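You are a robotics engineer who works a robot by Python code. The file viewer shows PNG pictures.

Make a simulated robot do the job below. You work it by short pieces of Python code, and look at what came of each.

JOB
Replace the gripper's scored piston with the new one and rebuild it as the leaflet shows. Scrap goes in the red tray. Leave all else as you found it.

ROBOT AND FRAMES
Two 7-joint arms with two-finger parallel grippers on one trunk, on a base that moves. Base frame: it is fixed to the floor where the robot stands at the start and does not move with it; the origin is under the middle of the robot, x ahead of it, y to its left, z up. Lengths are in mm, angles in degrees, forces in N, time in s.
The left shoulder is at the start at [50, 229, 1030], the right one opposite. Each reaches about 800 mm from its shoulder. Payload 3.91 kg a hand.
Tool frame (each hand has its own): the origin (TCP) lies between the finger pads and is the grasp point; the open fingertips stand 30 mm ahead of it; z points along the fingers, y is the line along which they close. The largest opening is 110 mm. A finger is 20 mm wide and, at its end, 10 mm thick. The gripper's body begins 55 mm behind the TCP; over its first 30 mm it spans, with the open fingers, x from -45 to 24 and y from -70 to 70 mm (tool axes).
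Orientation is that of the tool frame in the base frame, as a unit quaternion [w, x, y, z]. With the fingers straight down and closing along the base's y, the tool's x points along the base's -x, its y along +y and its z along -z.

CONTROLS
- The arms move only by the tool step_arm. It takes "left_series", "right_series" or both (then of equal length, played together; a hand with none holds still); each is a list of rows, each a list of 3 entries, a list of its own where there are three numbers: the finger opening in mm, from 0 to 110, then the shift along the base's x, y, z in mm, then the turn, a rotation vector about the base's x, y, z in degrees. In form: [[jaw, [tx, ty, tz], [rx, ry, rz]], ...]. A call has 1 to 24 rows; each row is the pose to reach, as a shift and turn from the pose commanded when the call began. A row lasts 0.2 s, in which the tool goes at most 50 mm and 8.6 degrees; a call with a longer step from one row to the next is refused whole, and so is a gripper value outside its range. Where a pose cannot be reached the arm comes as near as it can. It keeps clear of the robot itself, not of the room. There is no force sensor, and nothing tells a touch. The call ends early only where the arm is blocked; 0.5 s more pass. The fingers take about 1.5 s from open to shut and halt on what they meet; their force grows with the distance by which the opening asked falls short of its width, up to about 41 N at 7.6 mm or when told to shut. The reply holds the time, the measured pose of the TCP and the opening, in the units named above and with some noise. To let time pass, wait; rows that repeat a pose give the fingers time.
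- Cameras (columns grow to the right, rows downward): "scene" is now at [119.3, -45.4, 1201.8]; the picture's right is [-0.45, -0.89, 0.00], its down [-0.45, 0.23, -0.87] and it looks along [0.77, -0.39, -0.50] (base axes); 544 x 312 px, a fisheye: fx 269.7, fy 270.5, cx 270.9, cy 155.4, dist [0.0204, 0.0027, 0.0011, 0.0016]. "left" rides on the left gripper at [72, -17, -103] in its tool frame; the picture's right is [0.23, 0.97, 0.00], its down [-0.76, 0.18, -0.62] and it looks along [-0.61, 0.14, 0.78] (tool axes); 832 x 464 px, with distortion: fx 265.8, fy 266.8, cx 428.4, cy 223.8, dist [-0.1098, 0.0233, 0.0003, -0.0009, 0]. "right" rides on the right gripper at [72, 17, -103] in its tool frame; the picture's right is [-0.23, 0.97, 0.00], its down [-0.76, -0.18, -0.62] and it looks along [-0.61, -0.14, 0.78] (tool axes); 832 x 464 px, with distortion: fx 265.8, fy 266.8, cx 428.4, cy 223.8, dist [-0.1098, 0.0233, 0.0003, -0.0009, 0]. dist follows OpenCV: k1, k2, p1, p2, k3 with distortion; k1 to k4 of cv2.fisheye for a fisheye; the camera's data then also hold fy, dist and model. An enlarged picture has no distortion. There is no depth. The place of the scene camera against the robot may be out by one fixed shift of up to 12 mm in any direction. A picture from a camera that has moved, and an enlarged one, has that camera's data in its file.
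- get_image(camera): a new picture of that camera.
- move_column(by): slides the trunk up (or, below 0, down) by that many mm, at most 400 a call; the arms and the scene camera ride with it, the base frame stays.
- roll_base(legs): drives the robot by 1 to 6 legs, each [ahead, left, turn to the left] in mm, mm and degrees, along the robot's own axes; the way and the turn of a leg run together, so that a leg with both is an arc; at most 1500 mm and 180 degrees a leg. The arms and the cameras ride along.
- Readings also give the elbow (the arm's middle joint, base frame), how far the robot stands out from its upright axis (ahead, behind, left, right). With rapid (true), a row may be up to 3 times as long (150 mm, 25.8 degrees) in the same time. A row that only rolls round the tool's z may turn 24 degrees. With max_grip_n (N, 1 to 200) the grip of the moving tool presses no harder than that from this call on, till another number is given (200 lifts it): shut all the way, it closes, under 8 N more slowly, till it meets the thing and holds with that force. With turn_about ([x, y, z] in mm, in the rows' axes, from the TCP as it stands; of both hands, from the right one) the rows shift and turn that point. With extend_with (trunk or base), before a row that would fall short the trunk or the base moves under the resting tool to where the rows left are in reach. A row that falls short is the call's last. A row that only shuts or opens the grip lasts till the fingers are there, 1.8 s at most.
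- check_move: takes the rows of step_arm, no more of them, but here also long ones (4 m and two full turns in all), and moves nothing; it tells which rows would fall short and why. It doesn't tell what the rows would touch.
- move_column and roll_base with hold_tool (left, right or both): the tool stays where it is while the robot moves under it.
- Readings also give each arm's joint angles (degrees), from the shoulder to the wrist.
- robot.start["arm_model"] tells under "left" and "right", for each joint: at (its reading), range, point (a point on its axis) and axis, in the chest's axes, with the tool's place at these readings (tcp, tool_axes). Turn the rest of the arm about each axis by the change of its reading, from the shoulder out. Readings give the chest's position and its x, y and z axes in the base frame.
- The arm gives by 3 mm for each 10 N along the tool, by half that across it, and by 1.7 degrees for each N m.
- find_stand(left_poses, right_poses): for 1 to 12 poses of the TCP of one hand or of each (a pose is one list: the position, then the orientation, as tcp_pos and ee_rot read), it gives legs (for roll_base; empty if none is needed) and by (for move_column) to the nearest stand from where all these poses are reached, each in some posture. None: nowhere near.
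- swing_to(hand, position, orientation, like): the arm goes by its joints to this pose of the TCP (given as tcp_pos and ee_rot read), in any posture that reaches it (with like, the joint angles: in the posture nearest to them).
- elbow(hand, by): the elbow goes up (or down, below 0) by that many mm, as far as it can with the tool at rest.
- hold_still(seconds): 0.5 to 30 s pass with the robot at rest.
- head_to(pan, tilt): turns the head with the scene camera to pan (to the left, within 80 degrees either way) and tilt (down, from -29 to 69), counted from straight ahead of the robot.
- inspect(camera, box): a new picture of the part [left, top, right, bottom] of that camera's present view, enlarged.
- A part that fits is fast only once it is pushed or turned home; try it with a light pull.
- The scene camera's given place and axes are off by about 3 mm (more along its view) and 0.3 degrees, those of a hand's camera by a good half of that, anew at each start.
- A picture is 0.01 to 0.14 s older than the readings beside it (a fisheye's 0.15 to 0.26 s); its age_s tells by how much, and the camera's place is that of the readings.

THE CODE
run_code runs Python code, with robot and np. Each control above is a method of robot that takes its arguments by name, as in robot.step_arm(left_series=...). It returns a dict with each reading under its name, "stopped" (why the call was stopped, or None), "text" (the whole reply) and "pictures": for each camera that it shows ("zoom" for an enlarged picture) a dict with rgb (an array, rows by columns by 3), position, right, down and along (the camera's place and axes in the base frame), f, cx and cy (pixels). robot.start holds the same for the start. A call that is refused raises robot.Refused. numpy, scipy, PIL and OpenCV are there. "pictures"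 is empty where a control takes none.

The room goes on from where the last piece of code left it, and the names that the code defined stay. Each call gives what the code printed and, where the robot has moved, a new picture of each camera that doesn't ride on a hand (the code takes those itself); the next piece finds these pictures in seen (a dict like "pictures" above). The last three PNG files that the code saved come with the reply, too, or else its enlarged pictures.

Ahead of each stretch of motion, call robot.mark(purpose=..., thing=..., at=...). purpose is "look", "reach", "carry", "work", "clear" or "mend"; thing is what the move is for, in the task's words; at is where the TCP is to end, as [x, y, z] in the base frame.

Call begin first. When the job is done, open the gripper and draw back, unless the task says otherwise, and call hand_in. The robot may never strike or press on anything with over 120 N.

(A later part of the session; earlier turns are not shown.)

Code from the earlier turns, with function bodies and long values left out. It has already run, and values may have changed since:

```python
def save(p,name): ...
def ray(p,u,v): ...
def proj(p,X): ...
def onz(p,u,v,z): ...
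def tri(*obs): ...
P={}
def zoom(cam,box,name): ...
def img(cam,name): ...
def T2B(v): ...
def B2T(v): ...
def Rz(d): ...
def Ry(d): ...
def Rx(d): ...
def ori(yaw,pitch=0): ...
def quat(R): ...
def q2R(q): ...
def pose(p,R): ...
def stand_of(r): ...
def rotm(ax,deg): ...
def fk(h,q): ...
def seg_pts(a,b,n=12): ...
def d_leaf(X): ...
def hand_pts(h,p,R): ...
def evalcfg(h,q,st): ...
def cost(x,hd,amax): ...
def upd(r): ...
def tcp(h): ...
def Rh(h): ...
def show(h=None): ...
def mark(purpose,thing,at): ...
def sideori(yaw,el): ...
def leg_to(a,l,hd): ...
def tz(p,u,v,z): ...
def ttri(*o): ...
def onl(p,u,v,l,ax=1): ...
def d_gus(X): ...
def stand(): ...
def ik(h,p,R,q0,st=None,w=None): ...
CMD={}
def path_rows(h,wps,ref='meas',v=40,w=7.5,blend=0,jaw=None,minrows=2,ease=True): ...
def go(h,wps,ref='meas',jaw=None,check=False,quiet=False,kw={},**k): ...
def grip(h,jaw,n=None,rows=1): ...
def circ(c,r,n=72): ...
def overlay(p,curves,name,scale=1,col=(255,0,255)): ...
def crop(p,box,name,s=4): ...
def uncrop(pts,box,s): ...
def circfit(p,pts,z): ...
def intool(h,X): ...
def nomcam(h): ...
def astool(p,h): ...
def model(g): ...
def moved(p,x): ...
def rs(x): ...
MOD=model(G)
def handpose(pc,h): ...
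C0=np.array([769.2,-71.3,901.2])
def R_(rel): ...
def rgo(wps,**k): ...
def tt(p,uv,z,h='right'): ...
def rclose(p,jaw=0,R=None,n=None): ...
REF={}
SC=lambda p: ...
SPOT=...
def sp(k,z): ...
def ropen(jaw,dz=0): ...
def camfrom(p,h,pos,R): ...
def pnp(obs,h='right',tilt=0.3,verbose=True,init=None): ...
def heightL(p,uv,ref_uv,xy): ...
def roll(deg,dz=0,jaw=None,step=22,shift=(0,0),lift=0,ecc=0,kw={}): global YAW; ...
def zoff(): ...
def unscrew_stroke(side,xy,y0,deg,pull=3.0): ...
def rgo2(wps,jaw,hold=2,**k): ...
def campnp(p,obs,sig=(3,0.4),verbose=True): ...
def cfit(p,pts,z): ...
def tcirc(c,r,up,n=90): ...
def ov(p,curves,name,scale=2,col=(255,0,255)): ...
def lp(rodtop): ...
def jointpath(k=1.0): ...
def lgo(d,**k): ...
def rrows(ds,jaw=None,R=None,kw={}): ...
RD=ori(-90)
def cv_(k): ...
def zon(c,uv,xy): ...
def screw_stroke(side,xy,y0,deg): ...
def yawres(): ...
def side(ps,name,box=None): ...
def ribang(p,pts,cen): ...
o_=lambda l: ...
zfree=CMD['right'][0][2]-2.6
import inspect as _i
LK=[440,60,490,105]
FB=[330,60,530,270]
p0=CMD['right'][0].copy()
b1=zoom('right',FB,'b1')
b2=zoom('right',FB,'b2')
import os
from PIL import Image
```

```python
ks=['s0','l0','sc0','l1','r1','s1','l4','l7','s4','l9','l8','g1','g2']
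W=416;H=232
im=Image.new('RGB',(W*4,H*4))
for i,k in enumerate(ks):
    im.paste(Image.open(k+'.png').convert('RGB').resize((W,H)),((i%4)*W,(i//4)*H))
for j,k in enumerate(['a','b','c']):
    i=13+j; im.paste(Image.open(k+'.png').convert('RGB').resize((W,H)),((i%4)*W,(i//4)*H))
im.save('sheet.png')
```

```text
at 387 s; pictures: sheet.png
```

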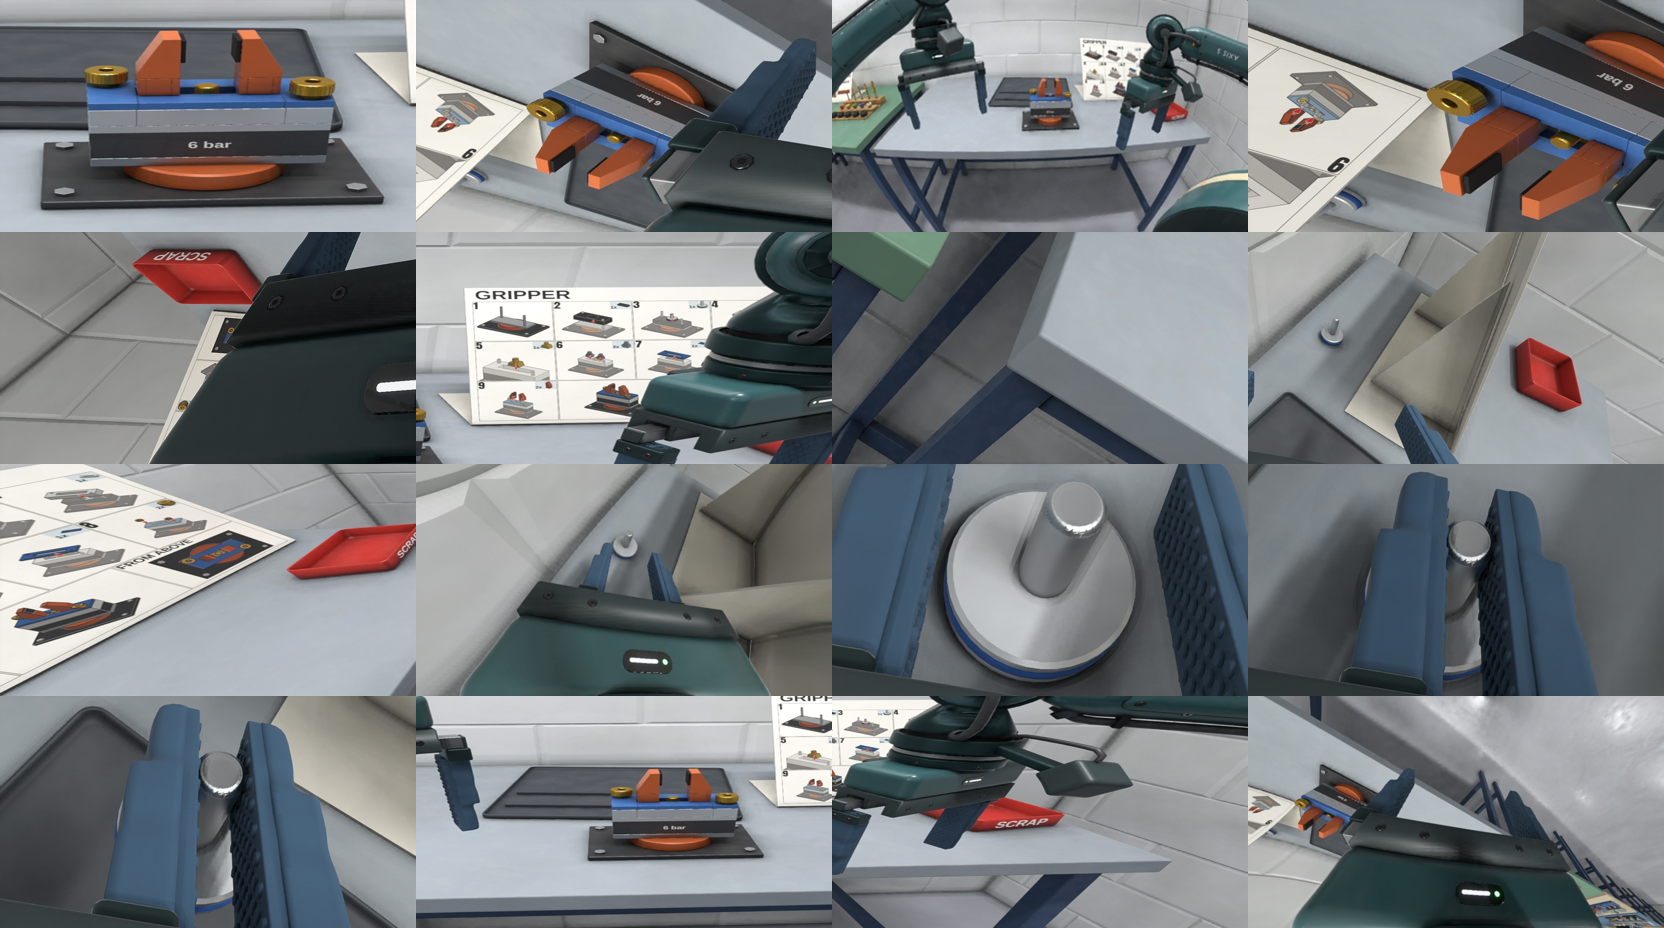

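```python
import cv2
from scipy.optimize import least_squares
print({k:np.round(v,1).tolist() for k,v in MOD.items()})
def gray(p): return cv2.cvtColor(p['rgb'],cv2.COLOR_RGB2GRAY)
def trk(pa,pb,pts,win=21):
    a=gray(pa); b=gray(pb)
    b=np.clip((b.astype(float)-b.mean())*a.std()/b.std()+a.mean(),0,255).astype(np.uint8)
    q,st,e=cv2.calcOpticalFlowPyrLK(a,b,np.float32(pts).reshape(-1,1,2),None,winSize=(win,win),maxLevel=1,criteria=(3,60,0.001))
    return q.reshape(-1,2)
pts=[(244,15),(547,330),(265,111),(301,212),(449,127),(462,19),(481,55),(572,341),(430,399),(460,415),(355,204),(443,187),(361,403),(349,233),(445,212),(354,374),(465,353)]
for pb in [b1,b2]:
    q=trk(REF['finL_seated'],pb,pts)
    for a_,b_ in zip(pts,q): print(a_,(b_-a_).round(2))
    print()
```

```text
{'boltFL': [-50.1, 86.3, -90.5], 'covFL': [-29.0, 70.0, 0.0], 'covFLbot': [-28.5, 69.7, -7.9], 'housFLbot': [-28.5, 69.7, -34.2], 'blockFLbot': [-28.5, 69.7, -63.9], 'boltFR': [-50.1, -86.3, -90.5], 'covFR': [-29.0, -70.0, 0.0], 'covFRbot': [-28.5, -69.7, -7.9], 'housFRbot': [-28.5, -69.7, -34.2], 'blockFRbot': [-28.5, -69.7, -63.9], 'boltBL': [50.1, 86.3, -90.5], 'covBL': [29.0, 70.0, 0.0], 'covBLbot': [28.5, 69.7, -7.9], 'housBLbot': [28.5, 69.7, -34.2], 'blockBLbot': [28.5, 69.7, -63.9], 'boltBR': [50.1, -86.3, -90.5], 'covBR': [29.0, -70.0, 0.0], 'covBRbot': [28.5, -69.7, -7.9], 'housBRbot': [28.5, -69.7, -34.2], 'blockBRbot': [28.5, -69.7, -63.9], 'nutL': [18.0, 58.4, 16.8], 'nutR': [-18.0, -58.4, 16.8], 'knob': [0.0, 0.0, 6.0], 'studL': [18.0, 58.4, 9.5], 'studR': [-18.0, -58.4, 9.5], 'housBR': [29.0, -70.0, -8.0], 'housFR': [-29.0, -70.0, -8.0], 'housBL': [29.0, 70.0, -8.0], 'housFL': [-29.0, 70.0, -8.0], 'blkFL': [-29.0, 70.0, -34.0], 'blkFR': [-29.0, -70.0, -34.0], 'blkBL': [29.0, 70.0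, -34.0], 'blkBR': [29.0, -70.0, -34.0], 'holeL': [18.0, 58.4, -8.0], 'holeR': [-18.0, -58.4, -8.0], 'holeC': [0.0, 0.0, -26.0], 'seamFL': [-29.0, 42.5, -8.0], 'seamFR': [-29.0, -42.5, -8.0], 'seamBL': [29.0, 42.5, -8.0], 'seamBR': [29.0, -42.5, -8.0], 'cseamFL': [-29.0, 42.0, 0.0], 'cseamFR': [-29.0, -42.0, 0.0], 'cseamBL': [29.0, 42.0, 0.0], 'cseamBR': [29.0, -42.0, 0.0], 'choleL': [18.0, 58.4, 0.0], 'choleR': [-18.0, -58.4, -0.0]}
(244, 15) [3.18 0.45]
(547, 330) [ 1.54 -0.47]
(265, 111) [-0.8   0.69]
(301, 212) [-0.52  0.76]
(449, 127) [ 1.87 -3.02]
(462, 19) [-3.48 -7.31]
(481, 55) [-0.67  0.18]
(572, 341) [ 1.87 -0.27]
(430, 399) [2.12 2.58]
(460, 415) [0.14 0.56]
(355, 204) [-0.21  0.83]
(443, 187) [-0.08 -3.05]
(361, 403) [0.09 2.15]
(349, 233) [0.47 1.92]
(445, 212) [0.8  1.96]
(354, 374) [0.25 1.48]
(465, 353) [0.33 2.64]

(244, 15) [ 4.62 -0.72]
(547, 330) [ 1.39 -2.83]
(265, 111) [ 0.76 -1.41]
(301, 212) [ 0.54 -2.01]
(449, 127) [ 1.54 -5.45]
(462, 19) [-3.82 -9.14]
(481, 55) [-1.19 -1.55]
(572, 341) [ 1.57 -2.48]
(430, 399) [3.4  2.39]
(460, 415) [ 0.02 -3.14]
(355, 204) [ 0.79 -1.82]
(443, 187) [ 3.34 -5.22]
(361, 403) [0.09 2.15]
(349, 233) [0.78 0.96]
(445, 212) [ 0.32 -1.39]
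(354, 374) [0.   0.94]
(465, 353) [0.25 2.51]
at 387 s; pictures: none, as the robot has not moved
```

```python
fp=[(361,403),(354,374),(465,353),(466,388),(400,365),(410,396)]
print('start pull L',(trk(REF['finL_seated'],REF['finL_up'],fp,15)-fp).round(2).tolist())
for k in ['k0','m0','k1','m1','k2','h3','h4','h2','hz']:
    p=P[k]; print(k,p['rgb'].shape,round(p['f'],1),(B2T(np.array(p['position']))-C0).round(1))
print('b1->b2',(trk(b1,b2,fp,15)-fp).round(2).tolist())
for k in ['m0','m1']:
    if abs(P[k]['f']-556.3)<1: print(k,'->b2',(trk(P[k],b2,fp,15)-fp).round(2).tolist())
```

```text
start pull L [[0.21, 0.17], [0.13, -0.43], [0.37, 0.11], [0.09, 0.33], [8.6, -1.83], [-0.09, 0.28]]
k0 (461, 832, 3) 2022.0 [ 56.5 -68.7 140. ]
m0 (461, 832, 3) 2434.1 [-12.7 339.5 182.9]
k1 (461, 832, 3) 2022.0 [ 51.5 -78.  139.8]
m1 (461, 832, 3) 2434.1 [-12.  339.2 182.8]
k2 (461, 832, 3) 2022.0 [ 91.4  47.6 142. ]
h3 (461, 832, 3) 472.8 [  43.5 -466.    66.9]
h4 (461, 832, 3) 556.3 [ 18.2  99.7 157.6]
h2 (461, 832, 3) 556.3 [ -72.2 -306.4   52.1]
hz (461, 832, 3) 2370.9 [ 18.2  99.3 174.3]
b1->b2 [[-0.0, 0.03], [-0.09, -0.17], [-0.06, -0.16], [-0.26, 0.26], [4.11, -0.62], [0.17, 0.05]]
at 387 s; pictures: none, as the robot has not moved
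```

```python
d=zfree-CMD['right'][0][2]
mark('work','left orange finger',np.array([p0[0],p0[1],zfree-1]))
rrows([[0,0,d-4],[0,0,d-10],[0,0,d-14],[0,0,d-14],[0,0,d-7],[0,0,d-1]])
a3=zoom('left',LK,'a3')
print(CMD['right'][0]-C0, SPOT['finR'], sp('finR',-52)-C0 if True else '')
```

```text
off [ 1.9 -0.8  0.5] zoff 0.9 w 25.2 None
[-0.55 27.   52.8 ] [ -90. -420.] [ -90. -420.  -52.]
at 388 s; pictures: scene, a3.png
```

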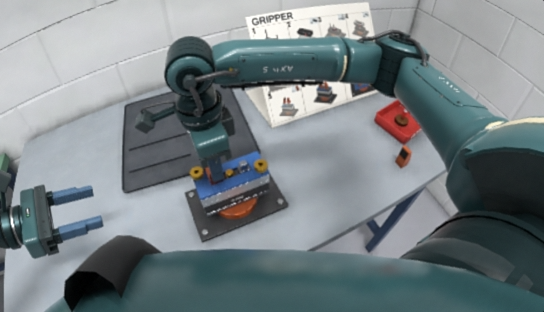

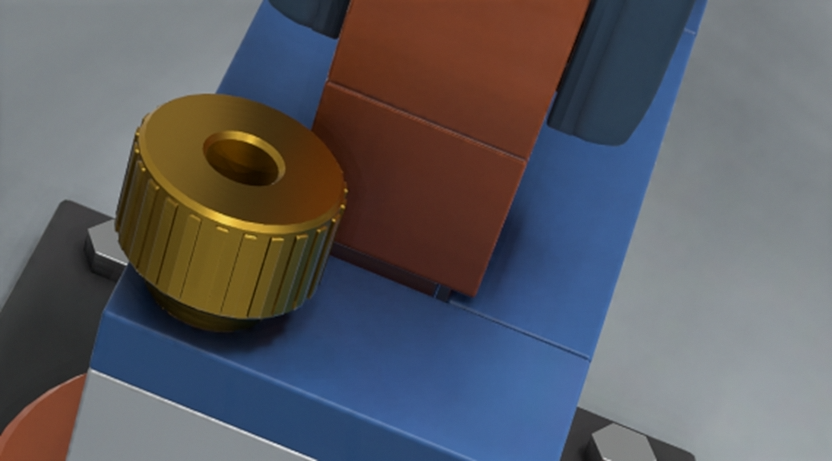

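```python
mark('clear','left orange finger',R_([-0.5,27,108]))
ropen(42)
c1=zoom('right',FB,'c1')
rgo([(R_([-0.5,27,108]),RD,30)])
mark('reach','right orange finger',sp('finR',-52))
rgo([(R_([-50,-130,108]),RD),(R_([-90,-390,50]),RD),(sp('finR',0),RD,30)],v=44)
h1=zoom('right',FB,'h1')
s1=zoom('scene',[185,115,285,215],'s1')
```

```text
open 42.3 off [ 0.1 -0.9 -0.6] None
right tcp [ 768.8  -46.  1008.9] z [0.0, 0.0, -1.0] y [1.0, -0.0, 0.0] w 42.3 q [82.7, 27.4, -77.9, 108.0, -93.5, 100.2, -11.7] elb [ 689. -333. 1145.]
t 389.7 stop None base [366.8  28.2] -1.4 chest z 1179.5
  rows 3 off target [ 1.1 -1.7 -0.3] rot [ 0.  0. -0.]
right tcp [ 679.5 -492.3  902.7] z [-0.003, -0.001, -1.0] y [1.0, 0.001, -0.003] w 42.3 q [62.2, 95.7, -80.7, 104.0, -91.9, 71.6, -82.4] elb [ 397. -513. 1189.]
t 392.7 stop None base [366.8  28.2] -1.4 chest z 1180.7
  rows 13 off target [ 1.3 -1.   1.5] rot [0.  0.2 0.1]
at 393 s; pictures: scene, c1.png, h1.png, s1.png
```

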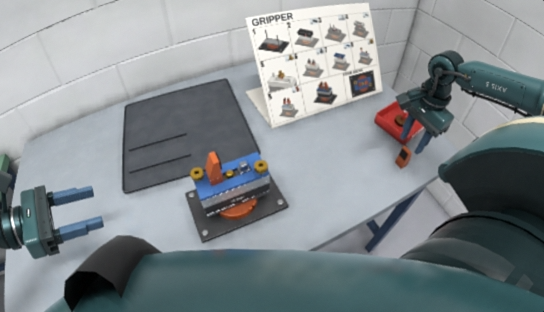

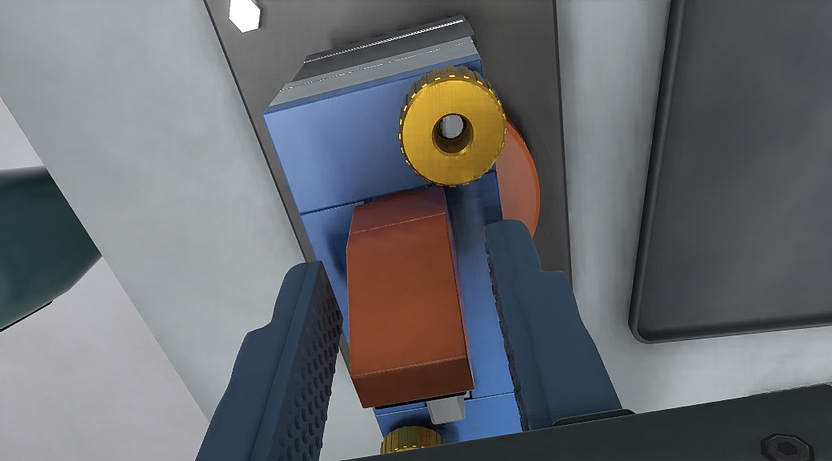

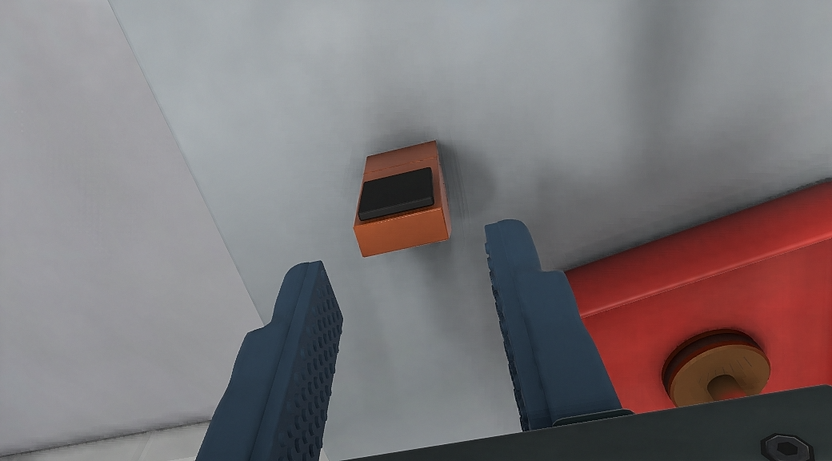

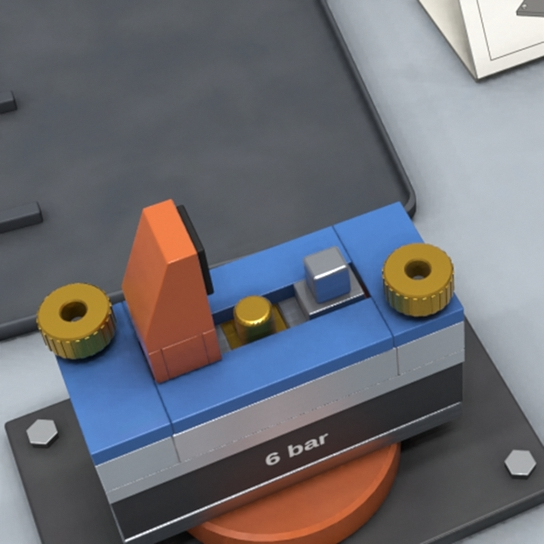

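```python
for uv in [(367,157),(436,141)]: print('now',tt(h1,uv,102.6).round(1))
for uv in [(358,222),(447,204)]: print('ref',tt(REF['finR_seated'],uv,49.5).round(1))
side([REF['finR_seated'],REF['finR_rel']],'c1',box=(200,100,620,461))
```

```text
now [ 11.1 -13.6 102.6]
now [ 10.9  12.1 102.6]
ref [  9.8 -13.2  49.5]
ref [ 9.2 13.1 49.5]
at 393 s; pictures: c1.png
```

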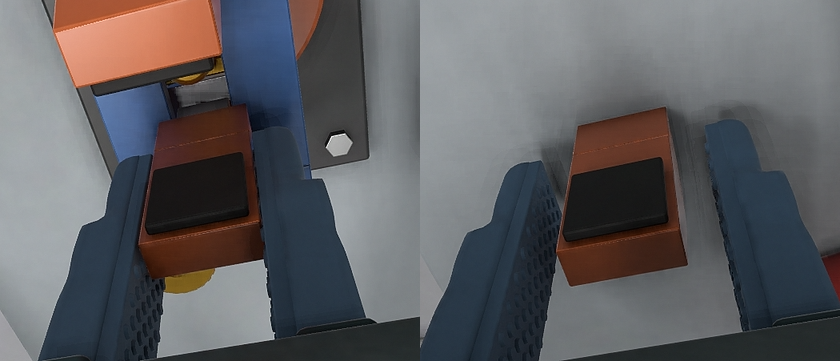

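```python
tg=sp('finR',-52.3)+[-0.4,0.9,0]
mark('reach','right orange finger',tg)
rgo([(tg,RD,25)])
h2=zoom('right',FB,'h2')
```

```text
right tcp [ 677.8 -492.2  850.2] z [-0.003, -0.001, -1.0] y [1.0, -0.0, -0.003] w 42.3 q [57.4, 92.0, -84.6, 100.7, -94.2, 63.2, -81.5] elb [ 411. -515. 1178.]
t 393.8 stop None base [366.8  28.2] -1.4 chest z 1180.7
  rows 4 off target [-0.  -1.8  1.3] rot [ 0.   0.2 -0. ]
at 394 s; pictures: scene, h2.png
```

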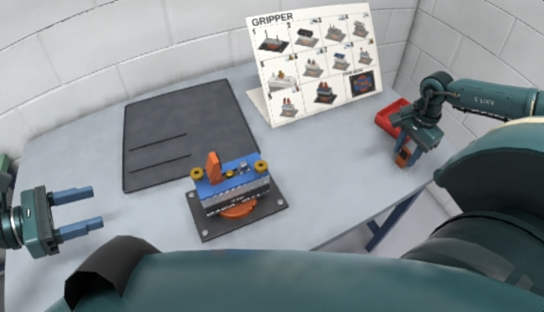

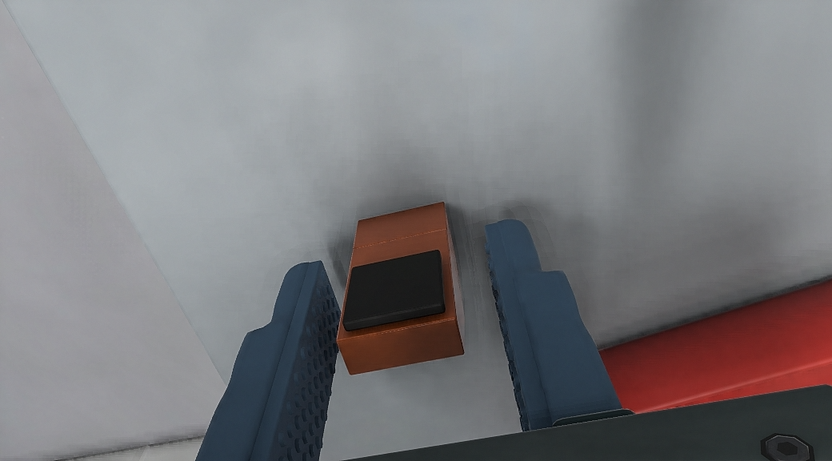

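```python
rclose(CMD['right'][0]+[-0.3,0,0])
h3=zoom('right',FB,'h3')
```

```text
width 25.5 off [ 0.3 -1.8  1.2] None t 394.7
at 395 s; pictures: scene, h3.png
```

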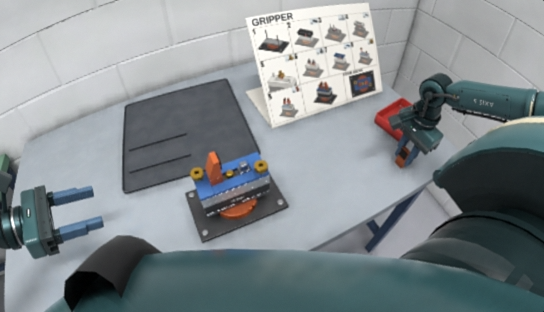

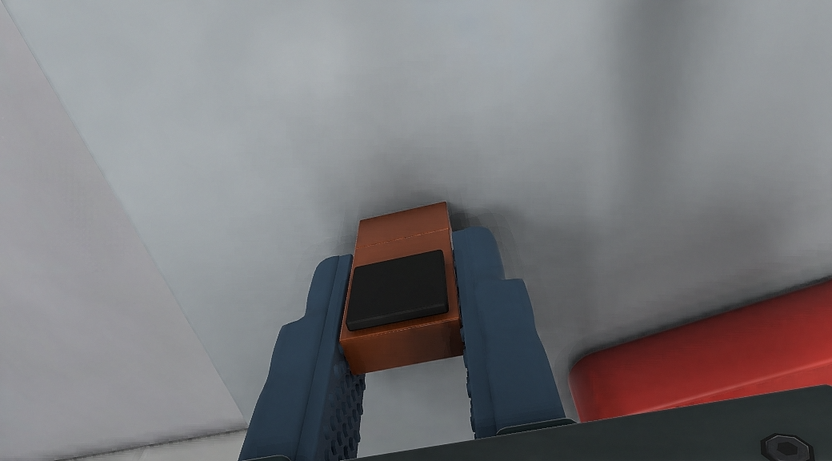

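```python
hov=R_([-0.5,-26.3,73])
mark('carry','right orange finger',R_([-0.5,-26.3,53]))
c=CMD['right'][0]
rgo([(c+[0,0,30],RD,30),(R_([-75,-300,70]),RD),(R_([-20,-90,98]),RD),(R_([-0.5,-32,92]),RD,30),(hov,RD,16)],v=44)
h4=zoom('right',FB,'h4')
hz=zoom('right',[395,120,455,175],'hz')
s1=zoom('scene',[205,130,275,200],'s1')
```

```text
right tcp [766.8 -97.5 972.4] z [-0.003, -0.001, -1.0] y [1.0, -0.0, -0.003] w 25.5 q [78.7, 37.0, -79.6, 112.3, -97.0, 96.7, -17.2] elb [ 663. -379. 1132.]
t 398.0 stop None base [366.8  28.2] -1.4 chest z 1179.8
  rows 14 off target [-0.9  0.1 -1.8] rot [ 0.   0.2 -0. ]
at 398 s; pictures: scene, h4.png, hz.png, s1.png
```

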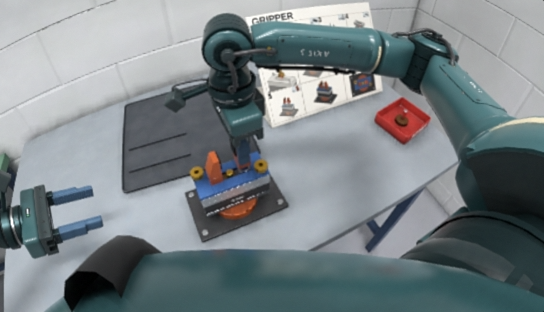

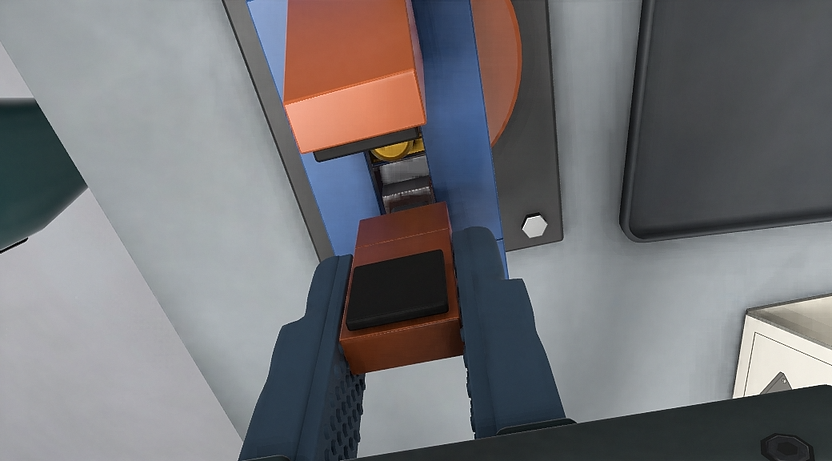

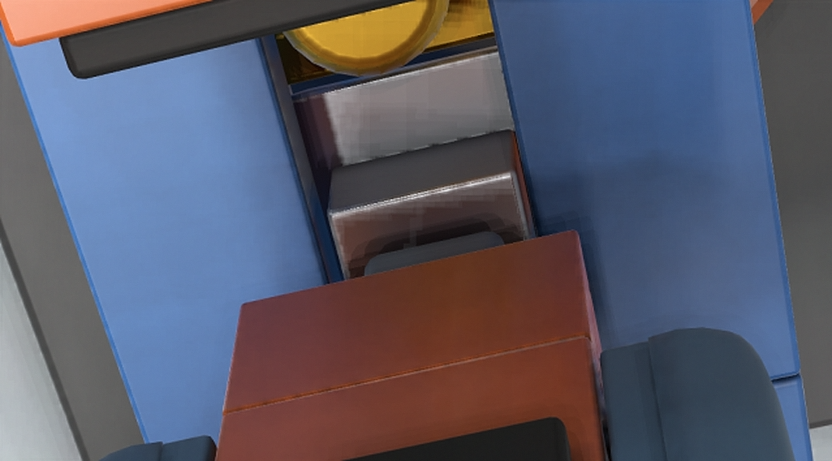

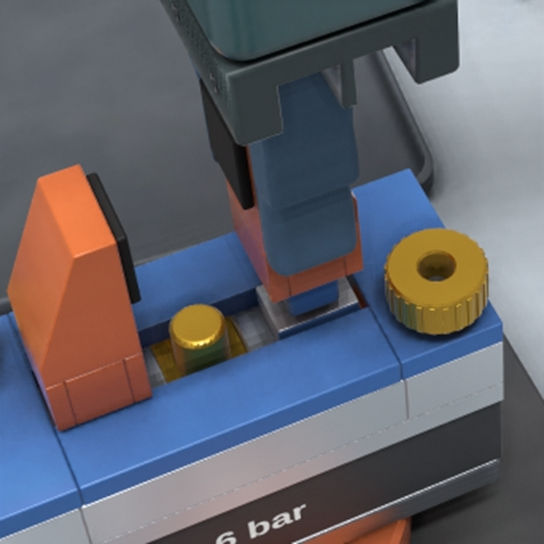

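```python
for zt in [72.0,73.0]:
    print('sh',tt(hz,(329,210),zt-3).round(2),tt(hz,(514,171),zt-3).round(2))
for zf in [49.5,50.2]:
    print('foot',tt(hz,(242,304),zf).round(2),tt(hz,(578,230),zf).round(2))
print(zoff())
r_=pnp([(h4,'boltBR',534,225),(hz,'cseamBR',798,376),(hz,'knob',362,12)],tilt=0.15)
print('ref foot',tt(REF['finR_seated'],(358,222),49.5).round(2),tt(REF['finR_seated'],(447,204),49.5).round(2))
pts=[(358,222),(447,204),(347,332),(446,310),(440,253),(357,374)]
print((trk(REF['finR_up'],h4,pts,15)-pts).round(1))
Image.fromarray(REF['finR_up']['rgb']).save('c2.png')
```

```text
sh [ 8.41 -7.16 69.  ] [ 8.11  8.29 69.  ]
sh [ 8.03 -7.3  70.  ] [ 7.73  8.24 70.  ]
foot [ 10.27 -12.55  49.5 ] [10.14 13.01 49.5 ]
foot [  9.98 -12.69  50.2 ] [ 9.85 12.99 50.2 ]
-1.2000000000000455
hand [  0.51 -22.56  76.37] minus cmd [1.01 3.74 3.37] rot [-0.12  0.08 -0.69] res [-0.9, 1.9, 0.4, -0.4, -0.2, 0.1]
ref foot [  9.82 -13.24  49.5 ] [ 9.23 13.09 49.5 ]
[[  0.7  -2.6]
 [-64.9  23. ]
 [  1.   -3.9]
 [ -0.4  -3.6]
 [  0.1  -3. ]
 [ -0.2  -0.3]]
at 398 s; pictures: c2.png
```

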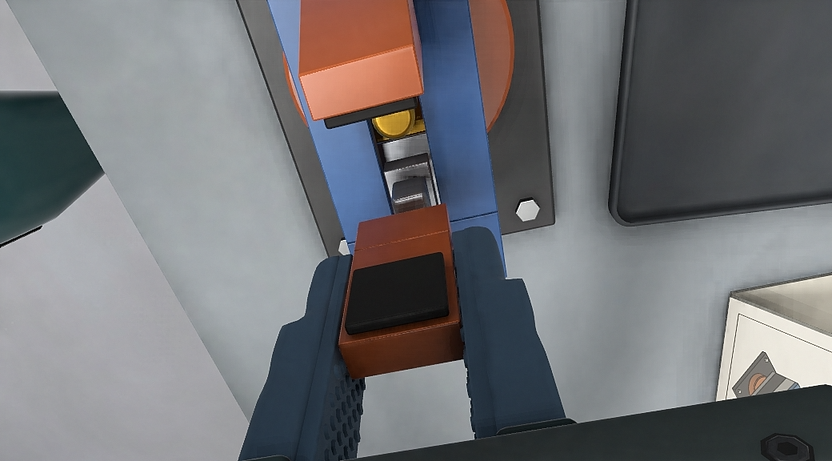

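```python
rrows([[0.2,0,-4],[0.2,0,-8.5]])
hz2=zoom('right',[395,120,455,175],'hz2')
```

```text
off [-0.4 -1.  -1.1] zoff -0.9 w 25.5 None
at 399 s; pictures: scene, hz2.png
```

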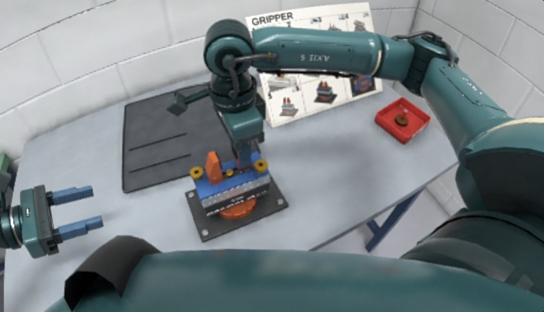

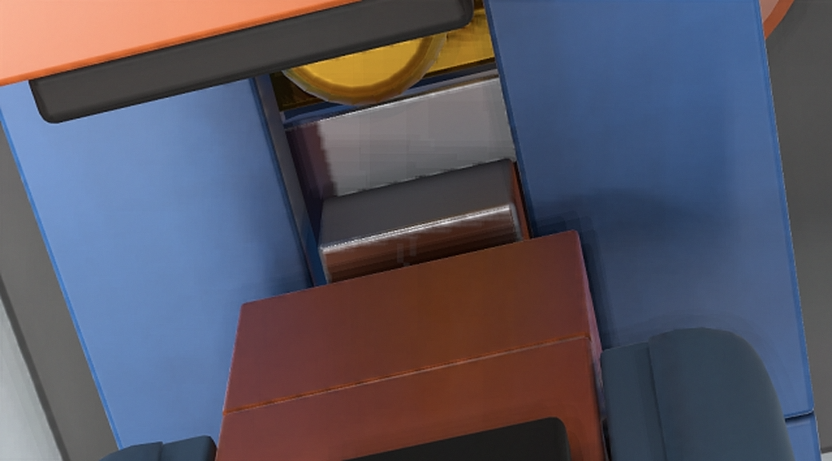

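```python
c=CMD['right'][0]
mark('work','right orange finger',R_([c[0]-C0[0],c[1]-C0[1],54]))
rrows([[0,0,-5],[0,0,-10],[0,0,-14],[0,0,-18],[0,0,-22],[0,0,-22]])
zR=CMD['right'][0][2]+zoff()+0.9
print(zR-C0[2])
b1=zoom('right',FB,'b1')
a1=zoom('scene',[215,140,275,200],'a1')
```

```text
off [-0.9 -1.1 12.2] zoff 12.2 w 25.5 None
55.60000000000002
at 400 s; pictures: scene, b1.png, a1.png
```

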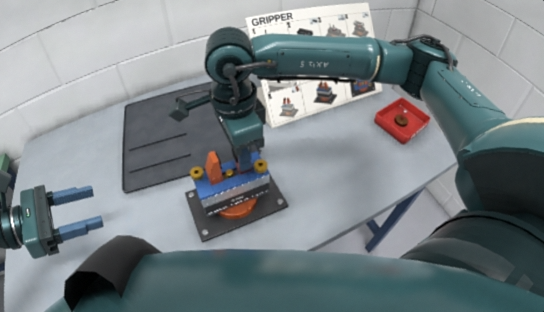

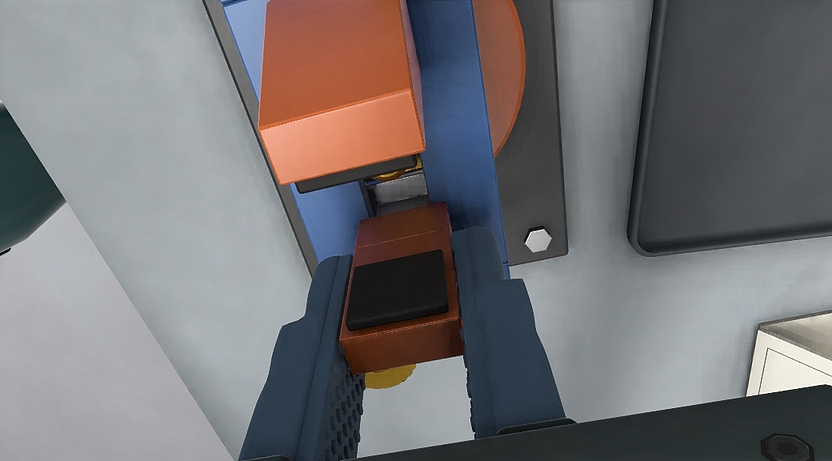

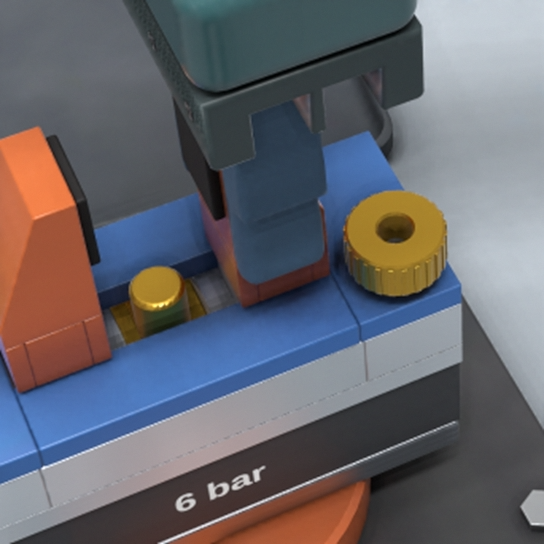

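```python
d=zR-CMD['right'][0][2]
mark('work','right orange finger',np.array([c[0],c[1],zR+1.5]))
rrows([[0,0,d*0.5],[0,0,d-1],[0,0,d+1.5]])
b2=zoom('right',FB,'b2')
a2=zoom('scene',[215,140,275,200],'a2')
side([a1,a2],'c1',box=(130,150,420,400))
```

```text
off [ 1.   0.5 -1. ] zoff -0.5 w 25.5 None
at 401 s; pictures: scene, b2.png, a2.png, c1.png
```

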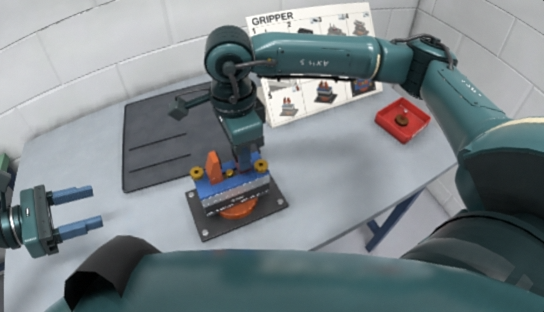

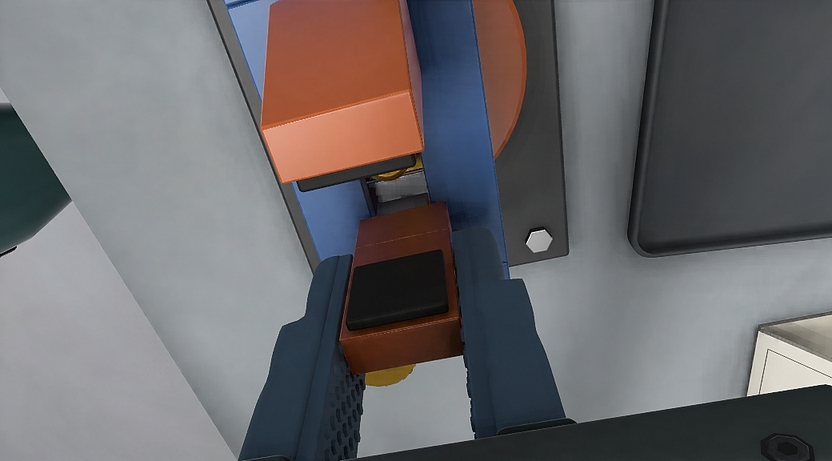

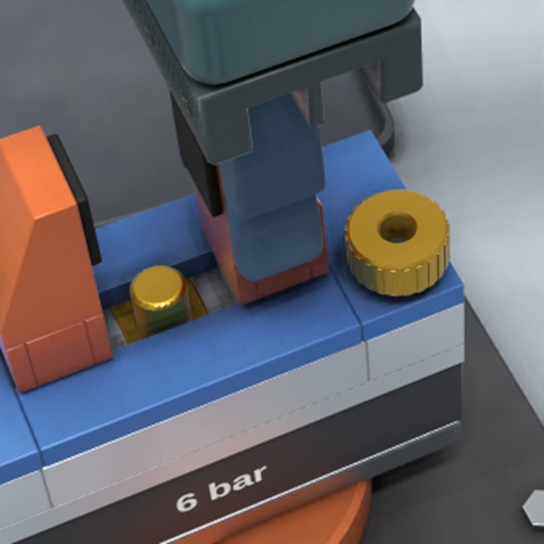

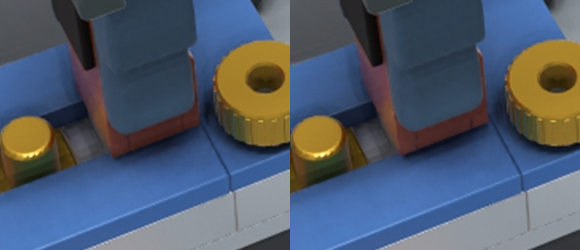

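```python
d=zR-CMD['right'][0][2]
mark('work','right orange finger',np.array([c[0],c[1],zR-1.5]))
rrows([[0,0,d-5],[0,0,d-11],[0,0,d-11],[0,0,d-6],[0,0,d-1.5]])
mark('clear','right orange finger',R_([-110,-250,170]))
ropen(46)
b3=zoom('right',FB,'b3')
c=CMD['right'][0]
rgo([(np.array([c[0],c[1],C0[2]+115]),RD,30),(R_([-30,-90,150]),RD),(R_([-110,-250,170]),RD)],v=42)
s1=zoom('scene',[185,120,295,230],'s1')
l1=zoom('left',[400,30,540,150],'l1')
```

```text
off [-0.1  0.1  0.5] zoff 0.0 w 25.5 None
open 46.4 off [ 0.5 -0.4 -0.4] None
right tcp [ 658.9 -321.5 1071.2] z [0.0, 0.0, -1.0] y [1.0, 0.001, 0.0] w 46.4 q [87.0, 87.2, -68.5, 131.1, -77.7, 103.9, -45.9] elb [ 437. -508. 1185.]
t 405.8 stop None base [366.8  28.2] -1.4 chest z 1178.0
  rows 10 off target [ 0.7 -0.2  0. ] rot [0.  0.  0.1]
at 406 s; pictures: scene, b3.png, s1.png, l1.png
```

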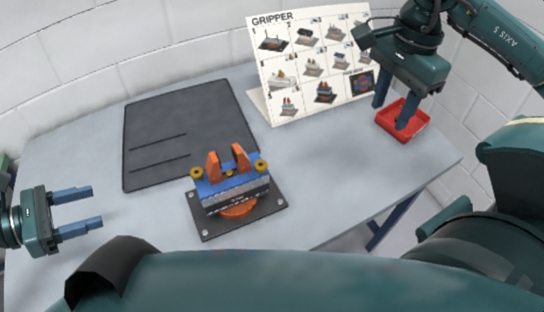

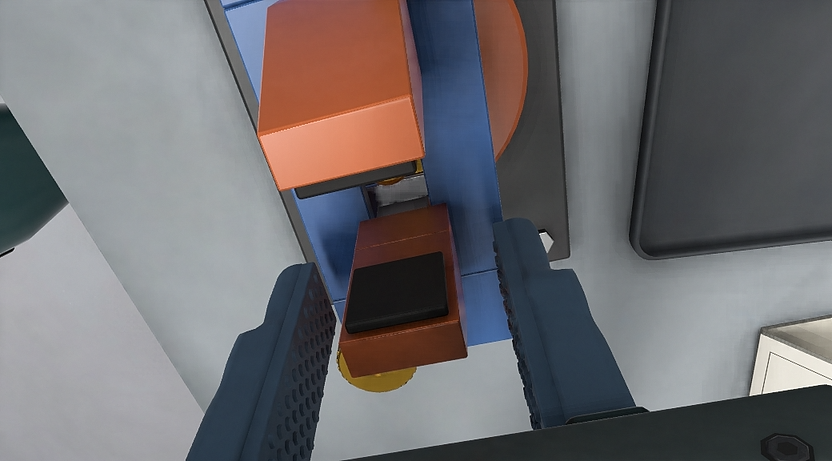

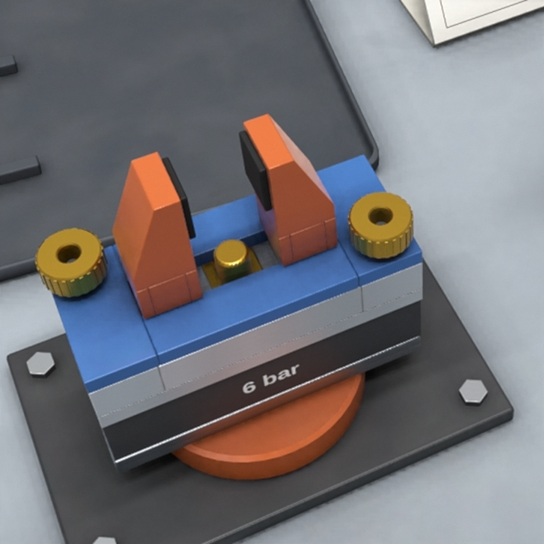

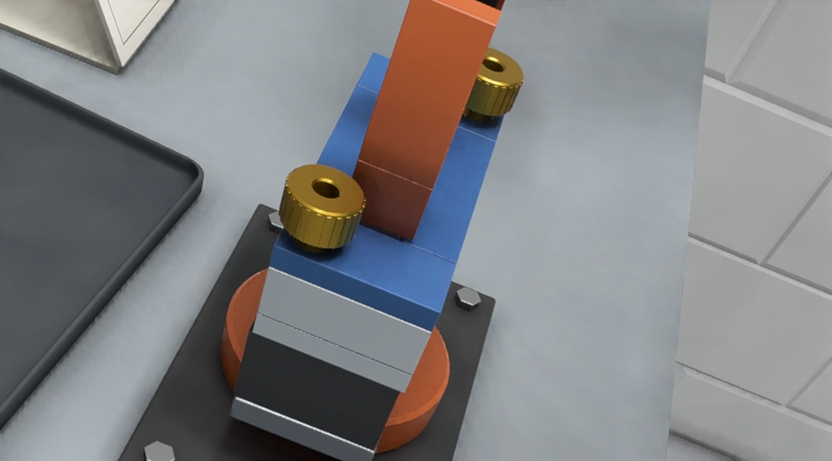

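```python
s2=zoom('scene',[245,0,385,130],'s2')
s3=zoom('scene',[365,85,440,155],'s3')
r=robot.get_image(camera='right')['pictures']['right']; save(r,'r3.png')
```

```text
at 406 s; pictures: s2.png, s3.png, r3.png
```

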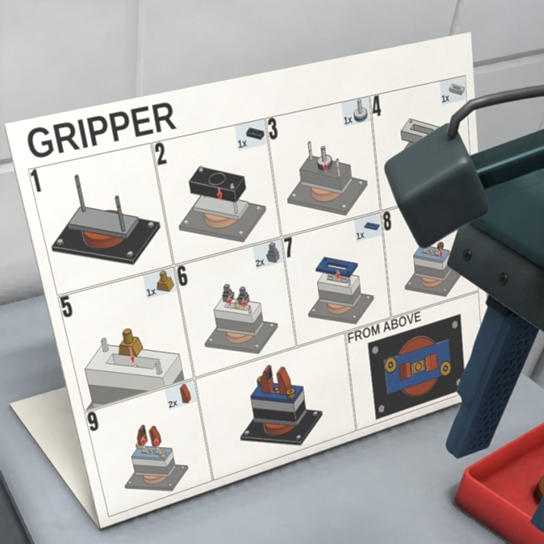

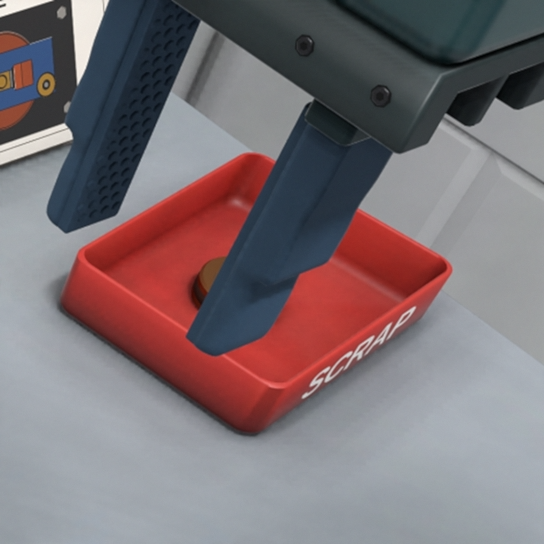

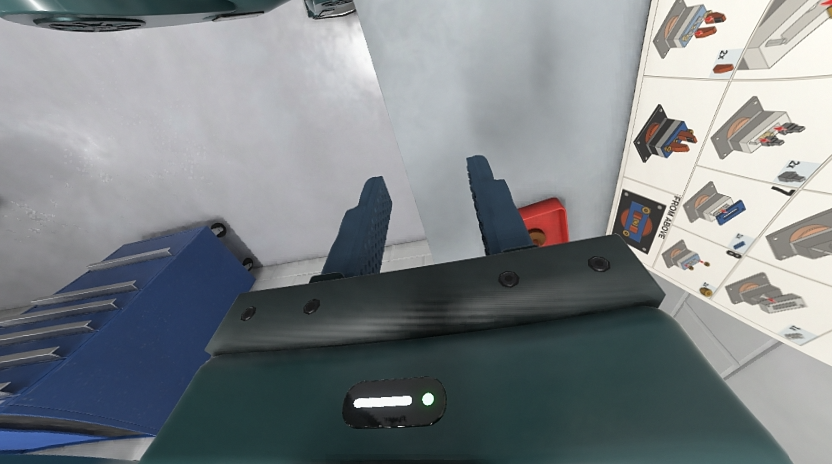

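Request:
hand_in()

```text
Handed in.
```

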